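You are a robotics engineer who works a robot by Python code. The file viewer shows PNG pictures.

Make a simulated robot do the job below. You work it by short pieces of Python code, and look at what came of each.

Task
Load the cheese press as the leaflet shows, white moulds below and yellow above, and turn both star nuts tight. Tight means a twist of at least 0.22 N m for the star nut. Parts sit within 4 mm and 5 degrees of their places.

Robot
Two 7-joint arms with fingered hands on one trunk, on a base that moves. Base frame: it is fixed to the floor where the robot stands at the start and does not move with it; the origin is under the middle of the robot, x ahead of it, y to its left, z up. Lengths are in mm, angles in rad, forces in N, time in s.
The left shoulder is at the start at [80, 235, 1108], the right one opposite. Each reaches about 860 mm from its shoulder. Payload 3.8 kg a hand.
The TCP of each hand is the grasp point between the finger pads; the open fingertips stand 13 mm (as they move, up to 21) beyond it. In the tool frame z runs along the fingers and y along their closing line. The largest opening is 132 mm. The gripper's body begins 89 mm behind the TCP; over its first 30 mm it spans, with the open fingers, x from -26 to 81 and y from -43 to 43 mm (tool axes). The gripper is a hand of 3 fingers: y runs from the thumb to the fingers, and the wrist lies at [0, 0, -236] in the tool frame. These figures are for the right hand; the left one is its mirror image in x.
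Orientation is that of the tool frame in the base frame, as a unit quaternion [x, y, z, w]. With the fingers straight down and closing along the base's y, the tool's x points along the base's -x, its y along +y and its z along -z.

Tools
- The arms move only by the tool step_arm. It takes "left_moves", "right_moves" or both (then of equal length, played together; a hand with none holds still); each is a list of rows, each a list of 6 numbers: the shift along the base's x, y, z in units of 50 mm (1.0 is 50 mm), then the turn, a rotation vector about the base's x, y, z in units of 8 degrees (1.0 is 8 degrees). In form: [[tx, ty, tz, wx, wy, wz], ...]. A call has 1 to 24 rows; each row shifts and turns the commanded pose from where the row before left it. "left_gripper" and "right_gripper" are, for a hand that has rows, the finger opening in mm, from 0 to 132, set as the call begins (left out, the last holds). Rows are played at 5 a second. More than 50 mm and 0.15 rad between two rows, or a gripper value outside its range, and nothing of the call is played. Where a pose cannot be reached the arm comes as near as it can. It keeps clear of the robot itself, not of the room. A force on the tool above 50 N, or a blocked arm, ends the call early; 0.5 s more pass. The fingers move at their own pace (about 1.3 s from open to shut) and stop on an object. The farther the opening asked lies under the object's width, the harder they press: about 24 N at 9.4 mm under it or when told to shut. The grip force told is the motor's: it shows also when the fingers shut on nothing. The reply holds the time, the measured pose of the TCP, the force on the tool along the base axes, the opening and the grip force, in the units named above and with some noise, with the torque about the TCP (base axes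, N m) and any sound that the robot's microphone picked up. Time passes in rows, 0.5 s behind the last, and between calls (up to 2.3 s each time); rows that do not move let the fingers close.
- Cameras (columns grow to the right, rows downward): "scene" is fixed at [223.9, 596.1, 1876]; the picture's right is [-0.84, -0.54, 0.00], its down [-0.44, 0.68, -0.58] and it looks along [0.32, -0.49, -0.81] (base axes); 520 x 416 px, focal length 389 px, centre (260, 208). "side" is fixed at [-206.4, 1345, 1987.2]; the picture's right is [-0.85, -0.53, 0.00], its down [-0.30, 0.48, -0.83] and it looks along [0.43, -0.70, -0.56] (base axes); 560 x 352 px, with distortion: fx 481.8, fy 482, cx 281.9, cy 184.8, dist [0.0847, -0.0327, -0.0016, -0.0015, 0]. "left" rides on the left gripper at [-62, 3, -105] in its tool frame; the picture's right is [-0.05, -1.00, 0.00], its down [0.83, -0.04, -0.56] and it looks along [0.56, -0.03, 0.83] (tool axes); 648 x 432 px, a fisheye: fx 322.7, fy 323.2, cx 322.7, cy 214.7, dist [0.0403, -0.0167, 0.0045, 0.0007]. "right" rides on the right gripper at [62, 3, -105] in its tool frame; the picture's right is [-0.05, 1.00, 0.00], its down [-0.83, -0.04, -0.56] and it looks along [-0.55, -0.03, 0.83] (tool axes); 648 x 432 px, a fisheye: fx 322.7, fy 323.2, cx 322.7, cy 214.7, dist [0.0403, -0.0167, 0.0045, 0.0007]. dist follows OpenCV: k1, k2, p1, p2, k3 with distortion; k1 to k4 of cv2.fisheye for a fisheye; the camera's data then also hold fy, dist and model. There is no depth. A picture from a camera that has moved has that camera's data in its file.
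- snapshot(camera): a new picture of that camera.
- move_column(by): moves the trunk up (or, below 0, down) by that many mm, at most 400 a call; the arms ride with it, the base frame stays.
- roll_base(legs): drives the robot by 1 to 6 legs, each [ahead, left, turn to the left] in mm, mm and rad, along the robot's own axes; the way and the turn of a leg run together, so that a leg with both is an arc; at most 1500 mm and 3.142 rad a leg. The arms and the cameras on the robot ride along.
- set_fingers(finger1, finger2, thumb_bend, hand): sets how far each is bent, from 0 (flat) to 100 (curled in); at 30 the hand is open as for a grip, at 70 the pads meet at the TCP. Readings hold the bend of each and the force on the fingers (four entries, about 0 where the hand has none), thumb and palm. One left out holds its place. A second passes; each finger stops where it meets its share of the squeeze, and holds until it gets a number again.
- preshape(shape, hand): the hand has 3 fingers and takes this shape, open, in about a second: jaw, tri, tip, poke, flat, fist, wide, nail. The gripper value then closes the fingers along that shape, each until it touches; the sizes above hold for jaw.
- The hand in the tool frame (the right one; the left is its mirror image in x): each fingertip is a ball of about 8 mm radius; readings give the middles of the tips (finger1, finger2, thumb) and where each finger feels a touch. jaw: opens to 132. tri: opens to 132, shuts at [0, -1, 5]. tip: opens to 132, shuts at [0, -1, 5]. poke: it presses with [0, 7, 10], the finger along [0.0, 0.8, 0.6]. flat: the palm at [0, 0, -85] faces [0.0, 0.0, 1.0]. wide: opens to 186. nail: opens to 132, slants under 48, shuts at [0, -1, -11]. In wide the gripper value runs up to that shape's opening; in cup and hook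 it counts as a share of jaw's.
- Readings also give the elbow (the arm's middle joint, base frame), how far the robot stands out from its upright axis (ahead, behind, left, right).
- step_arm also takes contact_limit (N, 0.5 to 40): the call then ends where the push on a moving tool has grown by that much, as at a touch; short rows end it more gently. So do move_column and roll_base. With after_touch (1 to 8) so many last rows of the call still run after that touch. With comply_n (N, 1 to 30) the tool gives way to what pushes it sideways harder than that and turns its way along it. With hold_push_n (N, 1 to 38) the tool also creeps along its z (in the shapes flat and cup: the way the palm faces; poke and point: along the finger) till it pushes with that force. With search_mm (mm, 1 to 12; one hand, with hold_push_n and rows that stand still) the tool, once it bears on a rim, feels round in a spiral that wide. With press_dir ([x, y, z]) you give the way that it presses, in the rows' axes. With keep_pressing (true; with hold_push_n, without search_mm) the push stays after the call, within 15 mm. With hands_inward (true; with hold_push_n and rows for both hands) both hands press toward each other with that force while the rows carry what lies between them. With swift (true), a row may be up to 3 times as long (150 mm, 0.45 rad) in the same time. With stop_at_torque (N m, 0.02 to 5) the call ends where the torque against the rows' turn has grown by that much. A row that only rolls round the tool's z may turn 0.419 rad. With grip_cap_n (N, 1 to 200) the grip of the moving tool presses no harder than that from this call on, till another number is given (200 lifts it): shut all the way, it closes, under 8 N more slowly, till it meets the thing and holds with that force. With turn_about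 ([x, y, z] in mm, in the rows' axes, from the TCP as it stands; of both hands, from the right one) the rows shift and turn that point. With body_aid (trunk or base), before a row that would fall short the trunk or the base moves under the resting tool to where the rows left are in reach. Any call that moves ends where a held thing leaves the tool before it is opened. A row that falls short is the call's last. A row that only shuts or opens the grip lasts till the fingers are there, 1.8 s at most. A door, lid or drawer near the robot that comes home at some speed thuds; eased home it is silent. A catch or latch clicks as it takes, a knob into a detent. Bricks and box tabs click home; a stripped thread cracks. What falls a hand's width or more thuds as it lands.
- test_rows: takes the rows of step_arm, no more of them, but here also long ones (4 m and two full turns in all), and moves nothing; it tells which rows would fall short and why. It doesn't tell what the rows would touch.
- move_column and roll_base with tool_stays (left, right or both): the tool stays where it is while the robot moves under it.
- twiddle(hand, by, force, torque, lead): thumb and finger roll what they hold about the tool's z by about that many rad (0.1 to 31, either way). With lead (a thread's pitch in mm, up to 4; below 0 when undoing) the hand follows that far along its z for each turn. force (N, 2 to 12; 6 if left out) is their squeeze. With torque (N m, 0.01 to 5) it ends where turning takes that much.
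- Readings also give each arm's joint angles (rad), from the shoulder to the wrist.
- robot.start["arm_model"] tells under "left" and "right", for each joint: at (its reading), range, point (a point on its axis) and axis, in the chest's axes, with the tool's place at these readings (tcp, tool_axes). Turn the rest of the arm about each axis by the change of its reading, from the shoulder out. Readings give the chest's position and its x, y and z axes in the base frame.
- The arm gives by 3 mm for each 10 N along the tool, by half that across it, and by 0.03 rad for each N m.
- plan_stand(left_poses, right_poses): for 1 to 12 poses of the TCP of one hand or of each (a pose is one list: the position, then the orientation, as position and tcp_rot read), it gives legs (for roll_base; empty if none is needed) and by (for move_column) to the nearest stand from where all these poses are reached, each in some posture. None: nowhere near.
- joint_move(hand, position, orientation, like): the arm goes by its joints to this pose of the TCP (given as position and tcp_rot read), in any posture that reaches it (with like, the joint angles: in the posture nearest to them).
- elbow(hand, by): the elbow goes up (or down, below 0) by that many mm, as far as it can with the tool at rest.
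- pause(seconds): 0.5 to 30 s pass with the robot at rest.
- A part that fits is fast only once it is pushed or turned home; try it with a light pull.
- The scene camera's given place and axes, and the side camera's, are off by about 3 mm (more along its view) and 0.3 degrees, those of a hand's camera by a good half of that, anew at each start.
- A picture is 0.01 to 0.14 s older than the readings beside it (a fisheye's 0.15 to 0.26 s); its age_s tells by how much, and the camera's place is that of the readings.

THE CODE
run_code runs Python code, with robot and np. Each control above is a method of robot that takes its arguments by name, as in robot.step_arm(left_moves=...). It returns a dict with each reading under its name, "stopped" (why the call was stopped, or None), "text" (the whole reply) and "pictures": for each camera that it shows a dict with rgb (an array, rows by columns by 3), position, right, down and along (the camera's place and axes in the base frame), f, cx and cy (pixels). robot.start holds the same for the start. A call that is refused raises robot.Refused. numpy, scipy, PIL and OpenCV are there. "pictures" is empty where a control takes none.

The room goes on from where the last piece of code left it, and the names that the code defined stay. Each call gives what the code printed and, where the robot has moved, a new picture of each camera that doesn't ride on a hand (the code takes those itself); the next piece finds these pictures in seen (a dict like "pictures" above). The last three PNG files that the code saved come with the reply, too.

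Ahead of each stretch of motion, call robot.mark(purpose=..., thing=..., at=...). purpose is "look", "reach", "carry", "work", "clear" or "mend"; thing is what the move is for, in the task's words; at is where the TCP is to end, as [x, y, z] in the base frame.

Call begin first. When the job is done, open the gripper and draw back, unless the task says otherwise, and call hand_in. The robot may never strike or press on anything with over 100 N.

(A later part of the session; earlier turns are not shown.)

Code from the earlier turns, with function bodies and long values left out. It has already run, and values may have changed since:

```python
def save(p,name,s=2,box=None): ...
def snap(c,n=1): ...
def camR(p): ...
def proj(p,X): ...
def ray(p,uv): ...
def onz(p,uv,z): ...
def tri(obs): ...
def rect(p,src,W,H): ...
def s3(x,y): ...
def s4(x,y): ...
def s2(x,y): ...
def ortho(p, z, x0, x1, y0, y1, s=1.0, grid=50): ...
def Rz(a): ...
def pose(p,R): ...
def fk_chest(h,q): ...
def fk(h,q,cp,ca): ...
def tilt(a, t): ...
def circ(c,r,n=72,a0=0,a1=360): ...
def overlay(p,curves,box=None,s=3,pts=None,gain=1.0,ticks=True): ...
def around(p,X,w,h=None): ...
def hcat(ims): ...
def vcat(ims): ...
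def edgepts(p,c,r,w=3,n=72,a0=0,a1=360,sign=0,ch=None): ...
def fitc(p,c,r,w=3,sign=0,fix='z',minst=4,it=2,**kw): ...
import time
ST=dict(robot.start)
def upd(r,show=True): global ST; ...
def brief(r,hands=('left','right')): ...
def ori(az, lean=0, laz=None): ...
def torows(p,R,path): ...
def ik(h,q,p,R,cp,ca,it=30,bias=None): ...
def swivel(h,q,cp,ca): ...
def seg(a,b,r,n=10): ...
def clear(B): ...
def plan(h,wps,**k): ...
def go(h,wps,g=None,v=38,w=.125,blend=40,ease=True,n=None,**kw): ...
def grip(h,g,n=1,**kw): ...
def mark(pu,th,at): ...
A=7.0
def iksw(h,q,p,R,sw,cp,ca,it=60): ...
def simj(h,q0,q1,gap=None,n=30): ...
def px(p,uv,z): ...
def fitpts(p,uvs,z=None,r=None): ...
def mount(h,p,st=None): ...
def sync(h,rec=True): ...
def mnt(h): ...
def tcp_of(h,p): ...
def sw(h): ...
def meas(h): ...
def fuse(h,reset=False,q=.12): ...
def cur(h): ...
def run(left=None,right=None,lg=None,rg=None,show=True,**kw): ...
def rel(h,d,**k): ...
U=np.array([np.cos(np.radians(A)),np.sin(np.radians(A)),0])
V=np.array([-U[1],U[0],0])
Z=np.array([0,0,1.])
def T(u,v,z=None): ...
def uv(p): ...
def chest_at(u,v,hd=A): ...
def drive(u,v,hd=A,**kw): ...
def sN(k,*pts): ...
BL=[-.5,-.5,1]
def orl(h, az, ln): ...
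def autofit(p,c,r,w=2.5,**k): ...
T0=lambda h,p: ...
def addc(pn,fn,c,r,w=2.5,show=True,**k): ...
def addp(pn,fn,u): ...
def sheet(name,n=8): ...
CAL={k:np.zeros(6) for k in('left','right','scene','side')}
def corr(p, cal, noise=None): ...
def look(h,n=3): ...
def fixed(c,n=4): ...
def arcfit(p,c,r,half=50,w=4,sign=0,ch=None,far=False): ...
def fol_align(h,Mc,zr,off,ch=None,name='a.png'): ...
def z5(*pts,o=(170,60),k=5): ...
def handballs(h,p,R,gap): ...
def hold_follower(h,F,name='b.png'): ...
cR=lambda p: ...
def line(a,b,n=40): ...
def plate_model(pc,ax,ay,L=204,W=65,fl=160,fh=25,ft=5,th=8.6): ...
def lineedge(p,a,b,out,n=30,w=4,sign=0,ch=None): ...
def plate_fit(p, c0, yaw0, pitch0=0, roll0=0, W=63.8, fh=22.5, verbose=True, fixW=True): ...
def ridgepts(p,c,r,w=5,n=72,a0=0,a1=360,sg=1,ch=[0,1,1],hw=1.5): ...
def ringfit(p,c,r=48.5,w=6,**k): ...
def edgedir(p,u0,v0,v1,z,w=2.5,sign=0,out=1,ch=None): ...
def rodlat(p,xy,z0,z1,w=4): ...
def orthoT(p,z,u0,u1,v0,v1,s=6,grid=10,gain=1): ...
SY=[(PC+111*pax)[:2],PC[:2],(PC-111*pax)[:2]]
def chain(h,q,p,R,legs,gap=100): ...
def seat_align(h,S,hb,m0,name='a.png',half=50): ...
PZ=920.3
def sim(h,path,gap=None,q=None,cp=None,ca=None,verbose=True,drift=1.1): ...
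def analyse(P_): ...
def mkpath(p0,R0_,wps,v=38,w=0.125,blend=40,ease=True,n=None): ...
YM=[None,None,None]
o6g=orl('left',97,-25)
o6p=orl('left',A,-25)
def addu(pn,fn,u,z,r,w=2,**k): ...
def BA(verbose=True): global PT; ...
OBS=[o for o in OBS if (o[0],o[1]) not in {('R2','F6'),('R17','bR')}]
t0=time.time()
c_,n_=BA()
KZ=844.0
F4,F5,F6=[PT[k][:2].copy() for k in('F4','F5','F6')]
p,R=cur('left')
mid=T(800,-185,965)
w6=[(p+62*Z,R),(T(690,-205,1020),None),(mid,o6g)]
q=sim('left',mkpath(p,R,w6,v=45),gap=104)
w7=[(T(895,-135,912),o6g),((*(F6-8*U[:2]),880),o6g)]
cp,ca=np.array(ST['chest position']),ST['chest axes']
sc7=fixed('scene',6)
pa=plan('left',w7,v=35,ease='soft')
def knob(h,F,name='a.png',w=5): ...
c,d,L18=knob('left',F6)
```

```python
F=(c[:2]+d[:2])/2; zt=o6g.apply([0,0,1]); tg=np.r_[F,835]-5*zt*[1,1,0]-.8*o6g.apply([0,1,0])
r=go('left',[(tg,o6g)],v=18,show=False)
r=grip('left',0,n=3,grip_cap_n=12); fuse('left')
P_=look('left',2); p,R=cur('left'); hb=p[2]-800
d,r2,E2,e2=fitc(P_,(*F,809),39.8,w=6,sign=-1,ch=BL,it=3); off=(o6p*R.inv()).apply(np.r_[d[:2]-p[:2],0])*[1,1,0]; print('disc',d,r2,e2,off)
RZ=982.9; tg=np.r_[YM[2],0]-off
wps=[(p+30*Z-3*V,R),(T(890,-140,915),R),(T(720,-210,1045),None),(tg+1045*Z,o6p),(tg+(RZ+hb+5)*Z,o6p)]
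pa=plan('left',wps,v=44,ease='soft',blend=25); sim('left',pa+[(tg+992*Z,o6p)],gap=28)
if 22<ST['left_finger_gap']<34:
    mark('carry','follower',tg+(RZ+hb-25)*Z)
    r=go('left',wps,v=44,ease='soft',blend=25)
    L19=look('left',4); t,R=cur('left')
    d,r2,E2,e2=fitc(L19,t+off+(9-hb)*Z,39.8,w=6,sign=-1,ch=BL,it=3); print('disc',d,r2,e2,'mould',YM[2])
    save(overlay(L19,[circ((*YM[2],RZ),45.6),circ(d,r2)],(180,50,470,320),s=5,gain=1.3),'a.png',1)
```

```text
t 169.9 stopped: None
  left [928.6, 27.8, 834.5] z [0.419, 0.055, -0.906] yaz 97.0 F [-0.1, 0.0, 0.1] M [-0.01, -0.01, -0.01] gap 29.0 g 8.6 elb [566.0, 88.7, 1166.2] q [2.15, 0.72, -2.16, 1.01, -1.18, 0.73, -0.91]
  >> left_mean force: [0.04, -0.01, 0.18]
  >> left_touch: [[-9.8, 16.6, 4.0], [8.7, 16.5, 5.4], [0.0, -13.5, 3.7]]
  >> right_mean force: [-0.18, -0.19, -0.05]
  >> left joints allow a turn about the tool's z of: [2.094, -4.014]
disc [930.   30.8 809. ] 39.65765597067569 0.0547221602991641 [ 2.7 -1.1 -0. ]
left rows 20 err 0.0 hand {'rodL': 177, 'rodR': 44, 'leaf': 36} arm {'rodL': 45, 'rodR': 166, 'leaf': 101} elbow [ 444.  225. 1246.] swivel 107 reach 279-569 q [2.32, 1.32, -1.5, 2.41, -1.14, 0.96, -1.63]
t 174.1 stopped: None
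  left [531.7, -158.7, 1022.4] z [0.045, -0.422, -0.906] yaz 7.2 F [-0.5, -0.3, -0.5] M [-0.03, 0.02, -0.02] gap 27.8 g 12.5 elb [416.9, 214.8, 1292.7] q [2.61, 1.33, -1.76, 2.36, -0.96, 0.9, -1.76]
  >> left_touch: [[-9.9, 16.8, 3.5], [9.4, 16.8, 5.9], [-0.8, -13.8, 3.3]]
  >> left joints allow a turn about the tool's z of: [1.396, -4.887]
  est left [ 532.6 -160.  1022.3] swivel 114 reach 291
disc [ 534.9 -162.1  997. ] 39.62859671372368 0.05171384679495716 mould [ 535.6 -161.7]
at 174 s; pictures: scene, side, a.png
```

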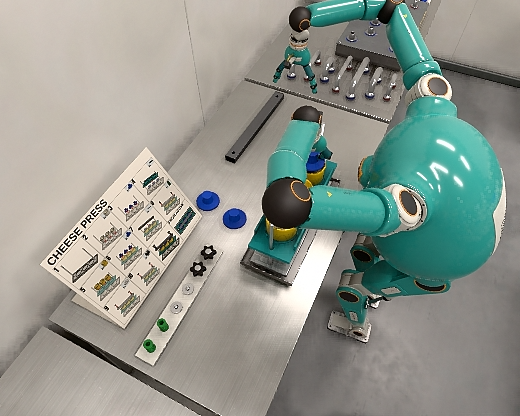

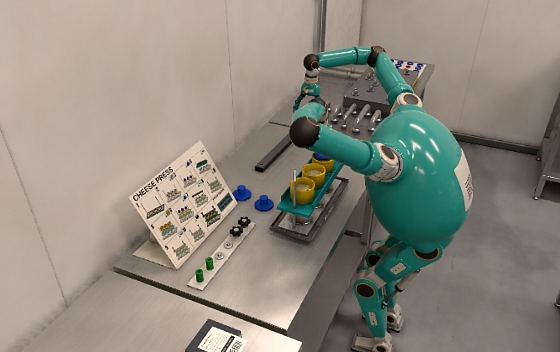

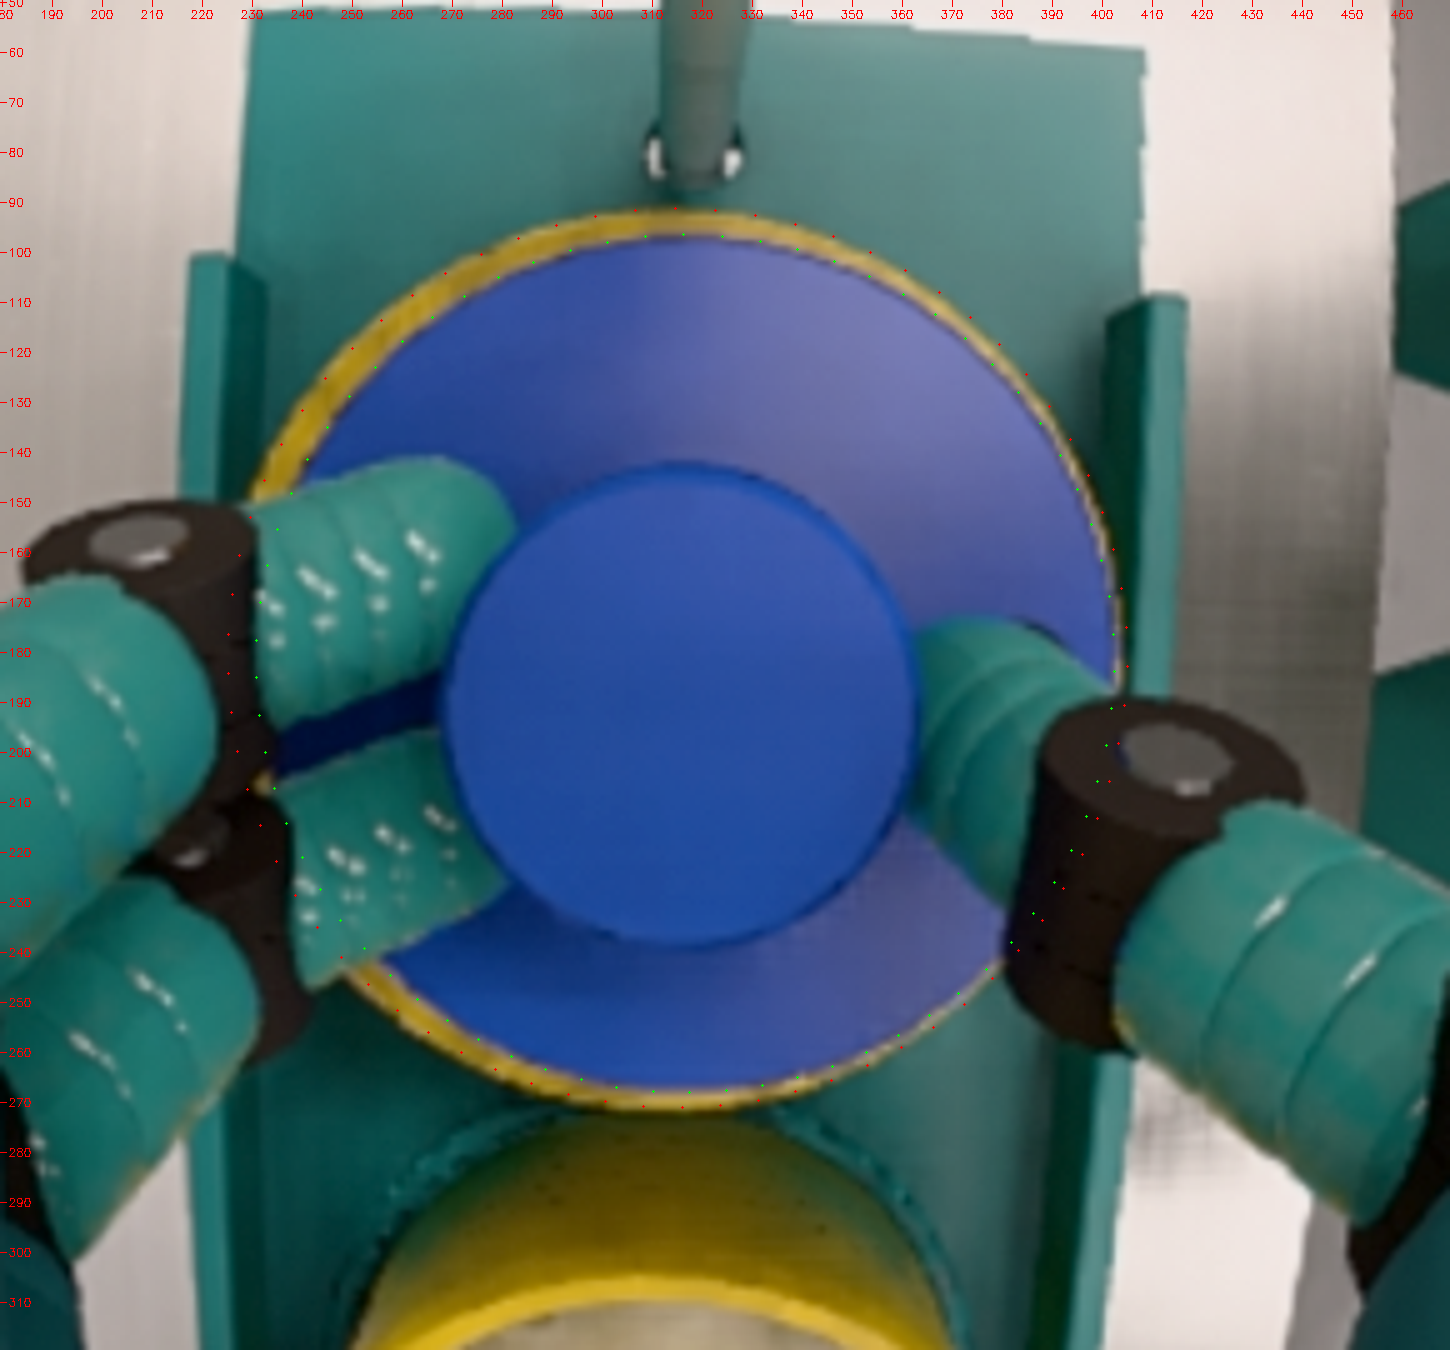

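```python
p,R=cur('left'); d=np.array([1.0,.4,0])
r=go('left',[(p+d-3*Z,R),(p+d-38*Z,R)],v=6,ease=False,blend=1,contact_limit=2.5)
p,R=cur('left'); print('disc foot',p[2]-hb)
m,E,e=arcfit(L19,(*SY[1],RZ),42.2,50,w=4,sign=-1,ch=[0,0,1]); YM[1]=m[:2].copy(); print('mid mould',m,e)
cp,ca=np.array(ST['chest position']),ST['chest axes']
o5=orl('left',10,8); o5p=orl('left',A,8)
w5=[(p+52*Z,R),(T(680,-190,1030),None),(T(790,-100,920),o5),((*F5,895),o5),((*F5,878),o5)]
for dr in(0,1.1):
    q=sim('left',mkpath(p,R,w5+[((*F5,836),o5)],v=45),gap=44,drift=dr)
    sim('left',mkpath(np.r_[F5,836],o5,[((*F5,890),o5),(T(680,-100,1040),o5p),((*YM[1],1045),o5p),((*YM[1],993),o5p)],v=45),q=q,gap=28,drift=dr)
```

```text
t 176.3 stopped: stopped in row 7 (left hand): the force on the tool changed by as much as was asked; the commanded pose now lies on the row's line, as far along as the tool got
  left [534.7, -160.7, 990.2] z [0.048, -0.419, -0.907] yaz 7.2 F [0.1, 0.0, 1.0] M [0.02, -0.03, 0.01] gap 28.2 g 11.9 elb [432.4, 210.3, 1286.8] q [2.55, 1.3, -1.81, 2.4, -1.07, 0.82, -1.72]
  >> left_touch: [[-10.1, 16.5, 4.0], [9.3, 15.8, 6.0], [0.1, -15.6, 4.2]]
  >> left joints allow a turn about the tool's z of: [1.396, -5.061]
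  >> stopped in row 7 (left hand): the force on the tool changed by as much as was asked; the commanded pose now lies on the row's line, as far along as the tool got
  est left [ 534.4 -160.7  990.5] swivel 116 reach 281
disc foot 956.1403518623455
mid mould [521.8 -52.1 982.9] 0.3639688148423481
left rows 13 err 0.0 hand {'rodL': 180, 'rodR': 50, 'leaf': 41} arm {'rodL': 38, 'rodR': 179, 'leaf': 119} elbow [ 558.  107. 1178.] swivel 128 reach 289-555 q [2.13, 0.78, -2.0, 1.13, -1.16, 1.24, -2.43]
left rows 12 err 0.0 hand {'rodL': 147, 'rodR': 76, 'leaf': 42} arm {'rodL': 46, 'rodR': 161, 'leaf': 128} elbow [ 426.  179. 1327.] swivel 123 reach 297-554 q [2.73, 1.2, -1.94, 2.34, -1.04, 1.31, -1.72]
left rows 13 err 0.0 hand {'rodL': 180, 'rodR': 50, 'leaf': 41} arm {'rodL': 11, 'rodR': 179, 'leaf': 119} elbow [ 556.  123. 1151.] swivel 115 reach 289-555 q [2.02, 0.81, -1.76, 1.13, -1.35, 1.36, -2.39]
left rows 12 err 0.0 hand {'rodL': 147, 'rodR': 76, 'leaf': 42} arm {'rodL': 19, 'rodR': 161, 'leaf': 128} elbow [ 461.  206. 1257.] swivel 107 reach 296-554 q [2.33, 1.24, -1.45, 2.35, -1.12, 1.57, -1.58]
at 176 s; pictures: scene, side
```

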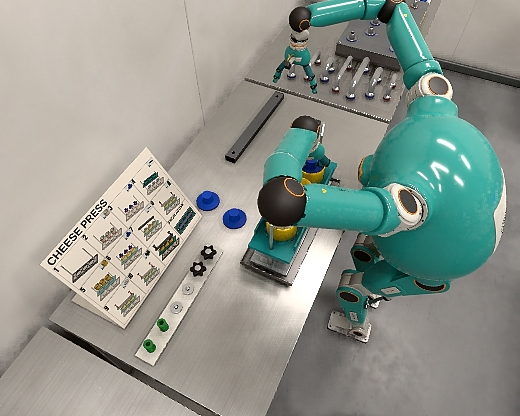

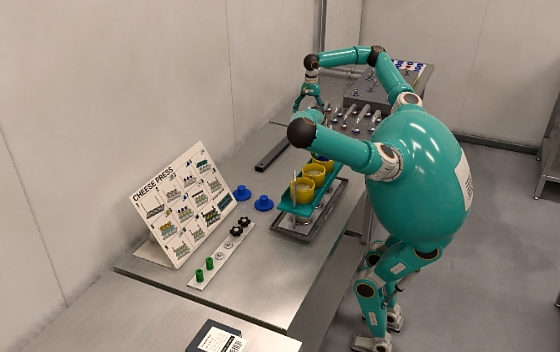

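```python
mark('clear','follower',p+52*Z)
r=grip('left',39)
mark('reach','follower',(*F5,835))
sim('left',mkpath(p,R,w5,v=45,ease='soft'),gap=40)
r=go('left',w5,v=45,ease='soft'); sim('left',plan('left',[((*F5,835),o5)]),drift=0)
c,d,L20=knob('left',F5)
```

```text
t 177.4 stopped: None
  left [534.6, -160.7, 989.9] z [0.045, -0.422, -0.905] yaz 7.1 F [-0.3, -0.9, 0.4] M [0.02, 0.01, -0.01] gap 38.3 g 0.1 elb [432.4, 210.3, 1286.8] q [2.55, 1.3, -1.81, 2.4, -1.07, 0.81, -1.72]
  >> left_mean force: [0.09, 0.26, 0.81]
  >> right_mean force: [-0.35, -0.12, -0.14]
  >> left joints allow a turn about the tool's z of: [1.396, -5.061]
left rows 14 err 0.0 hand {'rodL': 180, 'rodR': 49, 'leaf': 41} arm {'rodL': 26, 'rodR': 179, 'leaf': 136} elbow [ 551.  126. 1170.] swivel 113 reach 289-553 q [2.07, 0.84, -1.73, 1.15, -1.34, 1.43, -2.4]
t 180.6 stopped: None
  left [808.6, 31.9, 879.1] z [-0.025, 0.141, -0.99] yaz 9.6 F [-0.6, -0.8, 0.6] M [0.0, -0.01, -0.03] gap 39.2 g 0.0 elb [552.0, 109.6, 1198.4] q [2.21, 0.82, -1.99, 1.15, -1.15, 1.32, -2.45]
  >> left joints allow a turn about the tool's z of: [0.524, -5.585]
  est left [809.   31.1 878.6] swivel 126 reach 552
left rows 3 err 0.0 hand {'rodL': 262, 'rodR': 306, 'leaf': 41} arm {'rodL': 36, 'rodR': 265, 'leaf': 118} elbow [ 558.  107. 1176.] swivel 127 reach 553-554 q [2.14, 0.79, -2.0, 1.14, -1.17, 1.24, -2.43]
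knob [809.7  30.8 844. ] 16.7 0.14 disc [810.2  30.8 809. ] 39.9 0.21
at 181 s; pictures: scene, side, a.png
```

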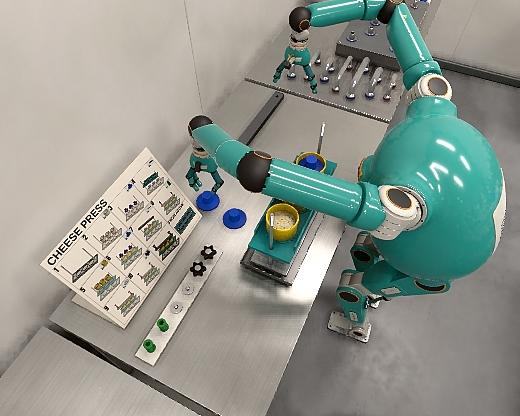

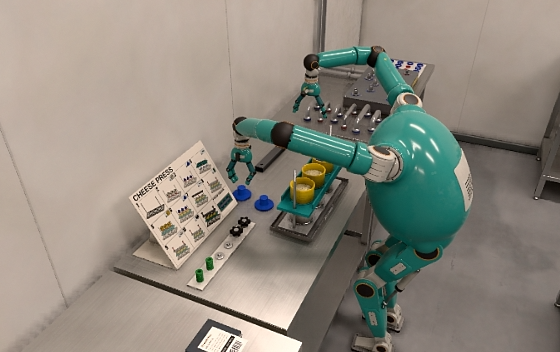

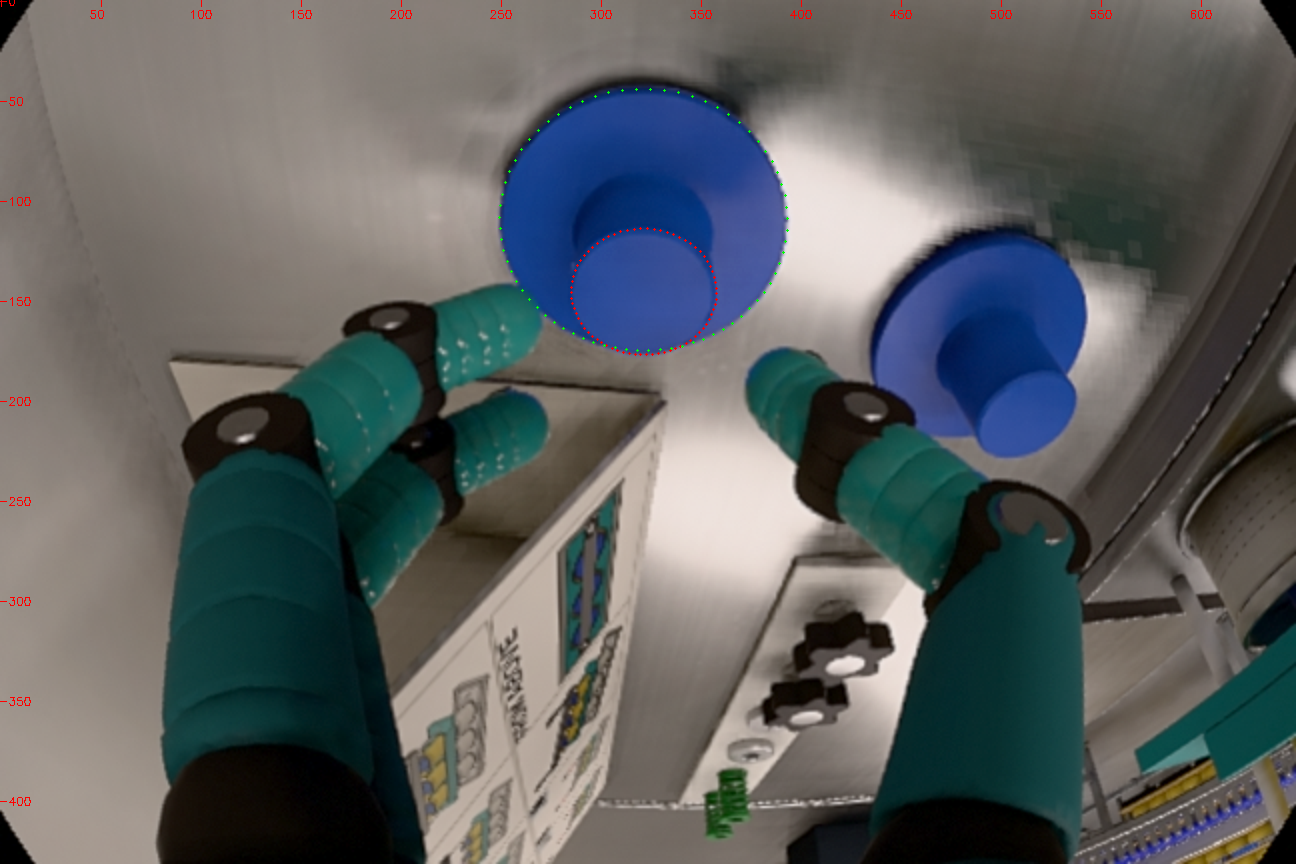

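```python
def fol_pick(h,F,o,op):
    zt=o.apply([0,0,1]); tg=np.r_[F,835]-5*zt*[1,1,0]-.8*o.apply([0,1,0])
    r=go(h,[(tg,o)],v=18,g=48,show=False)
    r=grip(h,0,n=3,grip_cap_n=12); fuse(h)
    P_=look(h,2); p,R=cur(h); hb=p[2]-800
    k,r2,E2,e2=fitc(P_,(*F,KZ),16.8,w=7,minst=2,it=3); off=(op*R.inv()).apply(np.r_[k[:2]-p[:2],0])*[1,1,0]; print('knob',k,round(r2,1),round(e2,2),off)
    return off,hb
def fol_align(h,Mc,zr,off,hb,name='a.png'):
    P_=look(h,4); t,R=cur(h)
    d,E1,e1=arcfit(P_,t+off-hb*Z,39.7,60,sign=-1,ch=BL)
    m,E2,e2=arcfit(P_,(*Mc,zr),42.2,42,w=5,sign=-1,ch=[-1,0,2.])
    print('disc',d,round(e1,2),'mould',m,round(e2,2),'corr',(m-d)[:2])
    save(overlay(P_,[circ(d,39.7),circ(m,42.2),circ(m,45.6)],(200,10,440,170),5,np.vstack([E1,E2]),gain=1.3),name,1)
    return np.r_[(m-d)[:2],0],m,P_
off,hb=fol_pick('left',(c[:2]+d[:2])/2,o5,o5p); p,R=cur('left'); tg=np.r_[YM[1],0]-off
wps=[(p+55*Z,R),(T(680,-105,1040),o5p),(tg+1048*Z,o5p),(tg+(RZ+hb+9)*Z,o5p)]
sim('left',plan('left',wps,v=44,ease='soft'),gap=28)
if 22<ST['left_finger_gap']<34:
    mark('carry','follower',tg+(956+hb)*Z)
    r=go('left',wps,v=44,ease='soft')
    d,m,L21=fol_align('left',YM[1],RZ,off,hb)
```

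```text
t 183.4 stopped: None
  left [808.1, 30.2, 834.1] z [-0.027, 0.139, -0.99] yaz 10.2 F [-0.8, 0.2, 0.5] M [-0.01, -0.03, 0.04] gap 26.5 g 7.9 elb [558.4, 106.1, 1172.5] q [2.13, 0.79, -1.99, 1.14, -1.18, 1.25, -2.42]
  >> left_mean force: [-0.2, -0.02, -0.04]
  >> left_touch: [[-8.2, 18.2, 5.9], [8.8, 17.4, 5.2], [-0.3, -13.7, 4.1]]
  >> right_mean force: [-0.03, 0.09, -0.03]
  >> left joints allow a turn about the tool's z of: [0.524, -5.585]
knob [811.   32.7 844. ] 17.0 0.1 [ 2.7  2.1 -0. ]
left rows 14 err 0.0 hand {'rodL': 155, 'rodR': 82, 'leaf': 42} arm {'rodL': 41, 'rodR': 184, 'leaf': 128} elbow [ 442.  200. 1285.] swivel 110 reach 307-553 q [2.5, 1.26, -1.52, 2.3, -1.01, 1.58, -1.64]
t 186.4 stopped: None
  left [517.4, -54.3, 1027.0] z [-0.02, 0.134, -0.991] yaz 7.2 F [-0.2, -0.1, -0.3] M [0.03, 0.01, -0.02] gap 25.4 g 11.8 elb [430.0, 193.6, 1304.9] q [2.6, 1.25, -1.67, 2.31, -1.0, 1.5, -1.68]
  >> left_touch: [[-8.5, 17.8, 6.2], [7.1, 17.2, 5.8], [0.1, -14.7, 4.0]]
  >> left joints allow a turn about the tool's z of: [1.396, -4.712]
  est left [ 518.4  -54.2 1026.7] swivel 115 reach 306
disc [520.7 -51.2 991.9] 0.19 mould [520.8 -52.2 982.9] 0.12 corr [ 0.1 -1.1]
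at 186 s; pictures: scene, side, a.png
```

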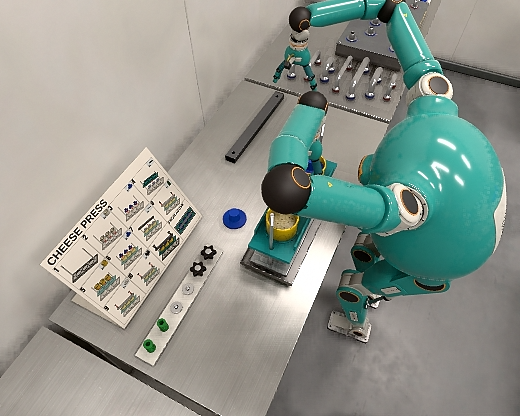

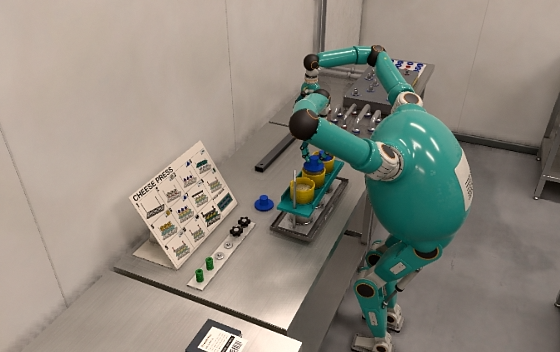

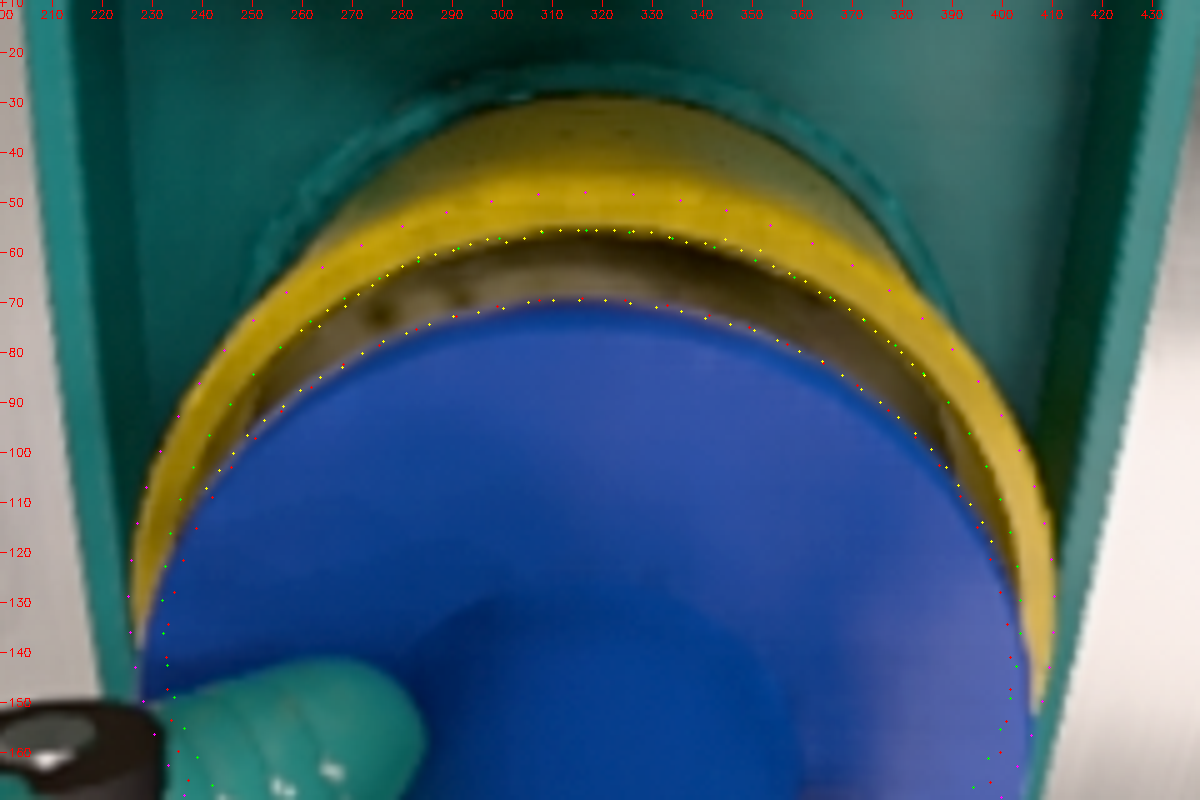

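```python
p,R=cur('left')
r=go('left',[(p+d-4*Z,R),(p+d-42*Z,R)],v=6,ease=False,blend=1,contact_limit=2.5)
p,R=cur('left'); print('disc foot',p[2]-hb)
if r['stopped'] and p[2]-hb<960:
    mark('clear','follower',p+52*Z)
    r=grip('left',38)
    w4=[(p+52*Z,R),(T(660,-85,1030),R),((*F4,930),o5p),((*F4,878),o5p)]
    for dr in(0,1.1): sim('left',mkpath(p,R,w4+[((*F4,835),o5p)],v=45,ease='soft'),gap=40,drift=dr)
    mark('reach','follower',(*F4,835))
    r=go('left',w4,v=45,ease='soft'); sim('left',plan('left',[((*F4,835),o5p)]),drift=0)
    c,d,L22=knob('left',F4)
```

```text
t 188.8 stopped: stopped in row 8 (left hand): the force on the tool changed by as much as was asked; the commanded pose now lies on the row's line, as far along as the tool got
  left [519.5, -55.4, 989.7] z [-0.021, 0.136, -0.991] yaz 7.0 F [0.0, 1.1, 1.1] M [-0.02, -0.01, -0.01] gap 25.4 g 12.0 elb [446.2, 192.2, 1294.3] q [2.51, 1.23, -1.7, 2.35, -1.1, 1.43, -1.63]
  >> left_touch: [[-7.5, 17.2, 6.3], [8.4, 16.7, 3.8], [-0.1, -13.9, 4.7]]
  >> left joints allow a turn about the tool's z of: [1.396, -4.712]
  >> stopped in row 8 (left hand): the force on the tool changed by as much as was asked; the commanded pose now lies on the row's line, as far along as the tool got
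  est left [519.2 -55.7 989.6] swivel 115 reach 294
disc foot 954.7619666051817
t 189.9 stopped: None
  left [519.8, -55.4, 989.7] z [-0.021, 0.136, -0.991] yaz 7.0 F [0.0, -0.1, 0.6] M [0.03, -0.01, 0.0] gap 37.9 g 0.1 elb [446.2, 192.2, 1294.3] q [2.51, 1.23, -1.7, 2.35, -1.1, 1.43, -1.63]
  >> left_mean force: [-0.21, 0.27, 0.26]
  >> right_mean force: [0.08, -0.31, 0.12]
  >> left joints allow a turn about the tool's z of: [1.396, -4.712]
left rows 13 err 0.0 hand {'rodL': 152, 'rodR': 76, 'leaf': 74} arm {'rodL': 41, 'rodR': 173, 'leaf': 196} elbow [ 500.  197. 1193.] swivel 117 reach 301-438 q [2.09, 1.12, -1.87, 1.78, -1.45, 1.24, -2.11]
left rows 13 err 0.0 hand {'rodL': 152, 'rodR': 76, 'leaf': 74} arm {'rodL': 25, 'rodR': 173, 'leaf': 196} elbow [ 496.  211. 1160.] swivel 108 reach 301-437 q [1.93, 1.14, -1.63, 1.78, -1.54, 1.37, -2.1]
t 192.6 stopped: None
  left [693.3, 41.8, 877.2] z [-0.011, 0.143, -0.99] yaz 6.6 F [0.4, 0.8, 0.0] M [-0.05, 0.02, 0.0] gap 37.7 g 0.0 elb [487.8, 197.2, 1214.0] q [2.16, 1.15, -1.83, 1.78, -1.4, 1.32, -2.14]
  >> left joints allow a turn about the tool's z of: [0.873, -5.236]
  est left [692.4  41.4 877.7] swivel 116 reach 435
left rows 3 err 0.0 hand {'rodL': 152, 'rodR': 226, 'leaf': 75} arm {'rodL': 41, 'rodR': 241, 'leaf': 196} elbow [ 500.  198. 1192.] swivel 117 reach 436-438 q [2.08, 1.12, -1.86, 1.77, -1.45, 1.24, -2.11]
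knob [691.8  41.4 844. ] 16.1 0.1 disc [692.   40.6 809. ] 39.8 0.16
at 193 s; pictures: scene, side, a.png
```

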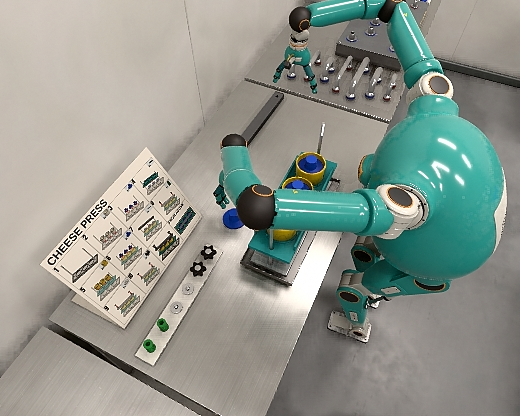

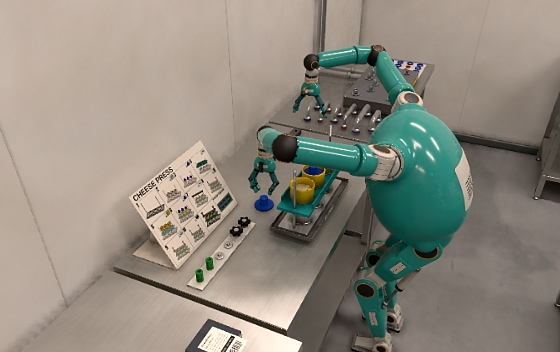

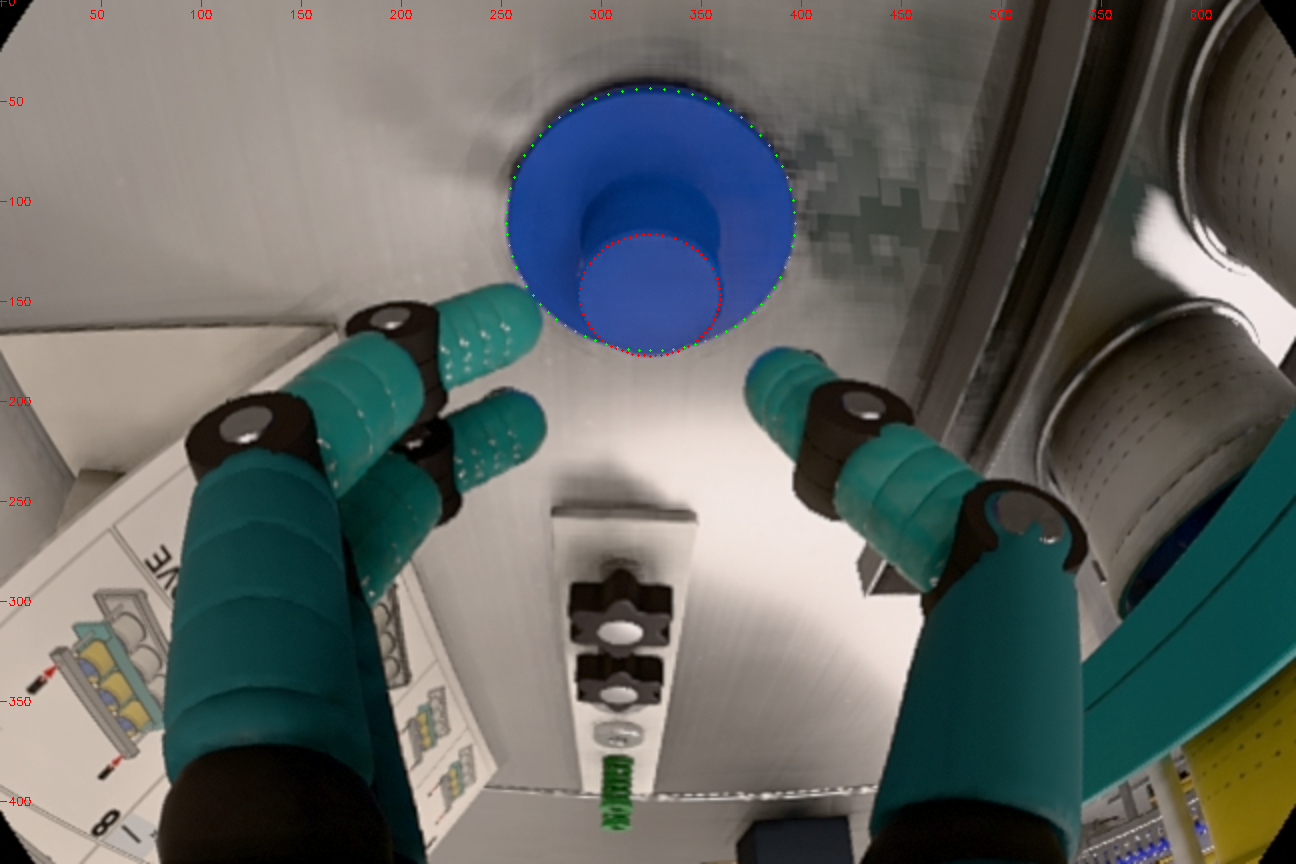

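```python
off,hb=fol_pick('left',(c[:2]+d[:2])/2,o5p,o5p); p,R=cur('left'); YM[0]=np.array([507.3,55.5]); tg=np.r_[YM[0],0]-off
wps=[(p+60*Z,R),(T(640,-20,1040),o5p),(tg+1046*Z,o5p),(tg+(RZ+hb+9)*Z,o5p)]
sim('left',plan('left',wps+[(tg+990*Z,o5p)],v=44,ease='soft'),gap=28)
if 22<ST['left_finger_gap']<34:
    mark('carry','follower',tg+(956+hb)*Z)
    r=go('left',wps,v=44,ease='soft',blend=30)
    d,m,L23=fol_align('left',YM[0],RZ,off,hb)
```

```text
t 195.3 stopped: None
  left [691.5, 40.3, 835.8] z [-0.014, 0.138, -0.99] yaz 7.0 F [0.0, 1.5, 0.9] M [0.04, -0.03, 0.01] gap 26.2 g 11.7 elb [498.9, 198.8, 1192.5] q [2.08, 1.12, -1.84, 1.78, -1.46, 1.25, -2.11]
  >> left_mean force: [0.1, -0.08, 0.15]
  >> left_touch: [[-9.3, 16.8, 5.8], [8.5, 18.1, 4.4], [-0.9, -13.8, 4.1]]
  >> right_mean force: [0.17, 0.06, -0.18]
  >> left joints allow a turn about the tool's z of: [0.873, -5.236]
knob [693.   42.9 844. ] 16.9 0.1 [ 2.1  2.5 -0. ]
left rows 13 err 0.0 hand {'rodL': 48, 'rodR': 182, 'leaf': 90} arm {'rodL': 47, 'rodR': 240, 'leaf': 209} elbow [ 354.  275. 1245.] swivel 103 reach 270-435 q [2.38, 1.63, -1.63, 2.44, -1.19, 1.59, -1.9]
t 198.0 stopped: None
  left [504.6, 53.4, 1027.2] z [-0.014, 0.138, -0.99] yaz 7.0 F [-0.1, 0.0, 0.2] M [0.04, -0.03, 0.04] gap 25.6 g 11.7 elb [344.2, 270.1, 1262.2] q [2.55, 1.64, -1.69, 2.38, -1.09, 1.65, -1.94]
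  >> left_touch: [[-9.1, 17.2, 6.2], [9.1, 18.2, 5.5], [-0.8, -13.6, 3.8]]
  >> left joints allow a turn about the tool's z of: [1.047, -4.887]
  est left [ 505.1   52.9 1027.4] swivel 103 reach 286
disc [507.   56.6 991.8] 0.23 mould [508.4  55.7 982.9] 0.17 corr [ 1.3 -0.9]
at 198 s; pictures: scene, side, a.png
```

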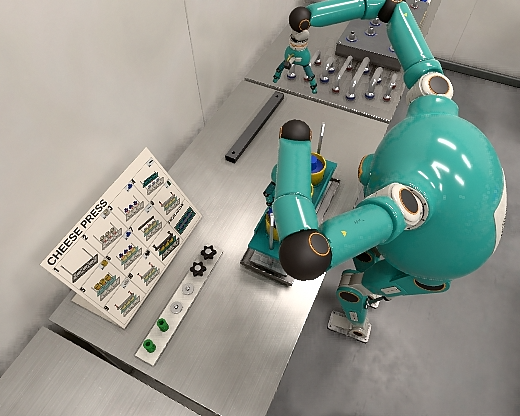

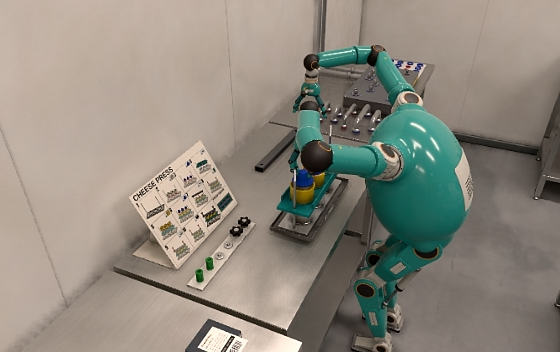

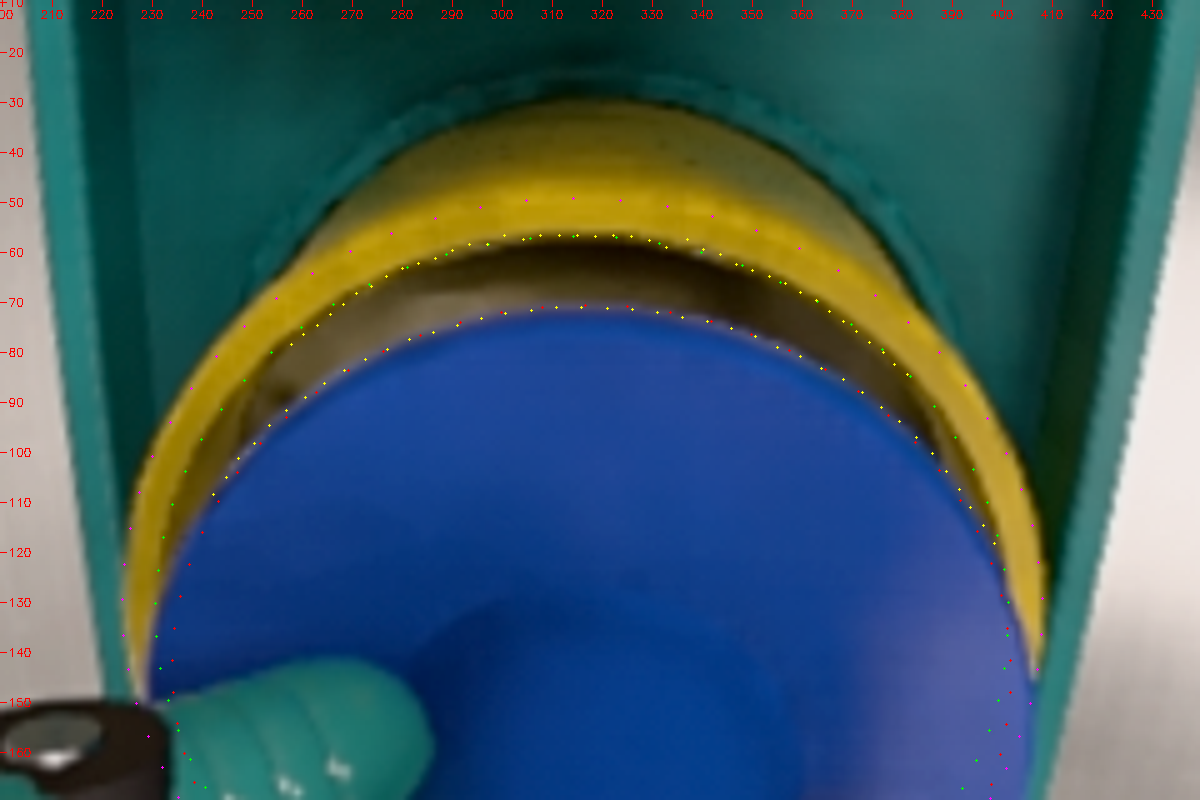

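```python
p,R=cur('left'); print(p,d,hb)
mark('carry','follower into left yellow mould',p+d-38*Z)
r=go('left',[(p+d-4*Z,R),(p+d-42*Z,R)],v=6,ease=False,blend=1,contact_limit=2.5)
p,R=cur('left'); print(p,p[2]-hb)
```

```text
[ 505.1   52.9 1027.4] [ 1.3 -0.9  0. ] 35.61985119874123
t 199.5 stopped: stopped in row 5 (left hand): the force on the tool changed by as much as was asked; the commanded pose now lies on the row's line, as far along as the tool got
  left [506.5, 51.1, 1013.6] z [-0.014, 0.138, -0.99] yaz 7.0 F [0.7, 0.0, -0.3] M [-0.02, 0.0, -0.03] gap 25.6 g 12.1 elb [348.9, 271.2, 1260.1] q [2.51, 1.63, -1.7, 2.4, -1.13, 1.62, -1.93]
  >> left_touch: [[-9.2, 17.1, 6.6], [9.0, 18.0, 4.5], [-1.2, -13.9, 4.1]]
  >> left joints allow a turn about the tool's z of: [1.047, -4.887]
  >> stopped in row 5 (left hand): the force on the tool changed by as much as was asked; the commanded pose now lies on the row's line, as far along as the tool got
  est left [ 506.9   51.2 1013.9] swivel 104 reach 282
[ 506.9   51.2 1013.9] 978.2766782635275
at 199 s; pictures: scene, side
```

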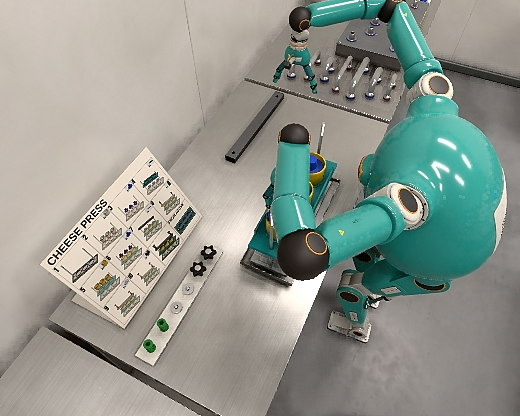

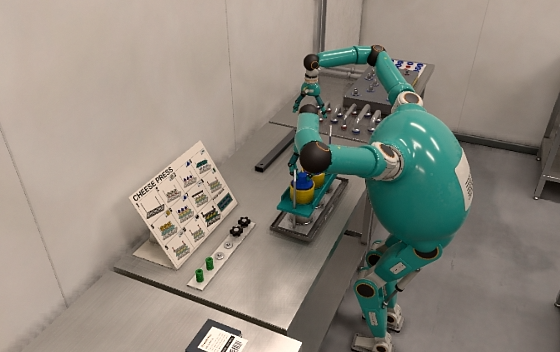

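```python
import inspect
pL=look('left',3)
save(pL['rgb'],'a.png',1)
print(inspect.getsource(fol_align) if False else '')
import types
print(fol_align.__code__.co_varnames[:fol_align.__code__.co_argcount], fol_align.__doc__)
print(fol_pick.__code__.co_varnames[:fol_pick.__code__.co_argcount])
print([k for k in PT.keys()])
```

```text
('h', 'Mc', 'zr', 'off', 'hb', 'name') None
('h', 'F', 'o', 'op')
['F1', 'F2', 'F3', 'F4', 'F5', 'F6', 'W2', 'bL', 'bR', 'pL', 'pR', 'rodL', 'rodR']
at 199 s; pictures: a.png
```

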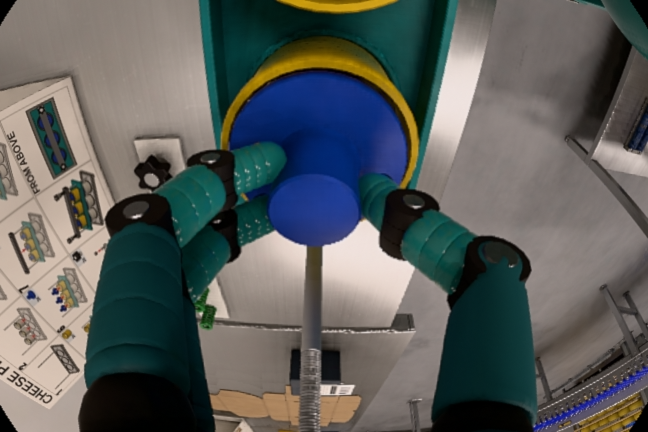

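```python
import dis
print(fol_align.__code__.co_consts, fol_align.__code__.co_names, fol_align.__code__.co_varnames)
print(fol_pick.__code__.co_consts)
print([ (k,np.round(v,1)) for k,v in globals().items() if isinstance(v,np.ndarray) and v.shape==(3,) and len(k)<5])
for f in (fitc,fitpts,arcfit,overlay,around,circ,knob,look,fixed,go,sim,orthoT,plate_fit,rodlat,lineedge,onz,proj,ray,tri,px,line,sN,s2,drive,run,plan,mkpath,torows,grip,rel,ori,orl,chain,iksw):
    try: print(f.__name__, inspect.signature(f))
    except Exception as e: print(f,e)
from PIL import Image
im=Image.fromarray(pL['rgb'][10:290,180:460]).resize((1120,1120),Image.LANCZOS)
im.save('a.png')
```

```text
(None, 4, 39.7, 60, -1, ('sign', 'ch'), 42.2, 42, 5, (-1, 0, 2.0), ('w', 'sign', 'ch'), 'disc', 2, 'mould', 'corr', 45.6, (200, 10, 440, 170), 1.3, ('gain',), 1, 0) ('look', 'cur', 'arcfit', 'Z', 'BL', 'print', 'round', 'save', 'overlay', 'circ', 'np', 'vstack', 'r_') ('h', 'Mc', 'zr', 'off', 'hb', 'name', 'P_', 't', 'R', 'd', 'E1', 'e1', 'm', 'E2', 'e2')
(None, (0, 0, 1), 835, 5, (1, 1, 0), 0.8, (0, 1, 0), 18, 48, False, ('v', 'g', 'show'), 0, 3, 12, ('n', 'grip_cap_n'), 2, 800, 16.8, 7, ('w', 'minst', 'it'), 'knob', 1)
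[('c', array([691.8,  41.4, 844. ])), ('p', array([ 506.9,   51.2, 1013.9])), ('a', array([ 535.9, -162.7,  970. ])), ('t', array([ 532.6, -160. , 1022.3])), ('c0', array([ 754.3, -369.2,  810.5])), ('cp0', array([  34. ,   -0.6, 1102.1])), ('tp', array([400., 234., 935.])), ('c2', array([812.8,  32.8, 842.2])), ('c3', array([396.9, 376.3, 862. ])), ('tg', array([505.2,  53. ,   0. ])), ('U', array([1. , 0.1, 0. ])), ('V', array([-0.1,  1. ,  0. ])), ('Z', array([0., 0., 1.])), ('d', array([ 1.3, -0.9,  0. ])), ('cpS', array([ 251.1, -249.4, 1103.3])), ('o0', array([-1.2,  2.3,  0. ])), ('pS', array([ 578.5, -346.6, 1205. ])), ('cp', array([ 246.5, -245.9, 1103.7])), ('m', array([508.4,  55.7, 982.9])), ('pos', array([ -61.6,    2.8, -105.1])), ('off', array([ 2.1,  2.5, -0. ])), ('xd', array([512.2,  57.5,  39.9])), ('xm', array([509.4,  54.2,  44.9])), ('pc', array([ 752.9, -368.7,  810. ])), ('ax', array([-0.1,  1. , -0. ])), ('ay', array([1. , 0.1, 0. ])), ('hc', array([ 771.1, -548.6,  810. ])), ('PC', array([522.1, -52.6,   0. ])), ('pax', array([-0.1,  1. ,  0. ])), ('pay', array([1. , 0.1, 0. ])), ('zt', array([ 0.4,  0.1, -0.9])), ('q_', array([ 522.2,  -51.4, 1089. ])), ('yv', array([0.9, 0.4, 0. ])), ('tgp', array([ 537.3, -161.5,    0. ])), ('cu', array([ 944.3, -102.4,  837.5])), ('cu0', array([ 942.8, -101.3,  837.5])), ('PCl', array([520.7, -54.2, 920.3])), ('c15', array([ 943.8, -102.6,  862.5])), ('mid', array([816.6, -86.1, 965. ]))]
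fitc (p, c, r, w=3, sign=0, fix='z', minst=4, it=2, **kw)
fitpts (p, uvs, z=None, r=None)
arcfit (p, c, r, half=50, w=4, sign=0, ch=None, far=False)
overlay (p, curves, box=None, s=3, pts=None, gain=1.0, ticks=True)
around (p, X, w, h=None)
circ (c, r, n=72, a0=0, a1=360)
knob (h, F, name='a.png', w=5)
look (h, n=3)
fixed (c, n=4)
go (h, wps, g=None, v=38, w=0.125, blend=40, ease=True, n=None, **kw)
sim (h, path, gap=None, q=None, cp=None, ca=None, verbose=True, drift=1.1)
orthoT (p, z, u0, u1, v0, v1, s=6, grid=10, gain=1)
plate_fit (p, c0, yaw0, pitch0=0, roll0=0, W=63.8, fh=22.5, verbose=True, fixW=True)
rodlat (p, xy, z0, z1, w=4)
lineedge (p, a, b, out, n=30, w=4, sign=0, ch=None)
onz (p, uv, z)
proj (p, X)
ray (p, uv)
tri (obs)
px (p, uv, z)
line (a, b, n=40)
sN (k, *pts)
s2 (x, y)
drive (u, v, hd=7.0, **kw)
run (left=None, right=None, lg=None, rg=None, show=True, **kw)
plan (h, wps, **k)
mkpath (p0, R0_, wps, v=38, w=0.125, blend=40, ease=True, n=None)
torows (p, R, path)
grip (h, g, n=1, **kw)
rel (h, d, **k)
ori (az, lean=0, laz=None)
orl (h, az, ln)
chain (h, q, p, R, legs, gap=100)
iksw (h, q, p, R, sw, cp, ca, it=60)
at 199 s; pictures: a.png
```

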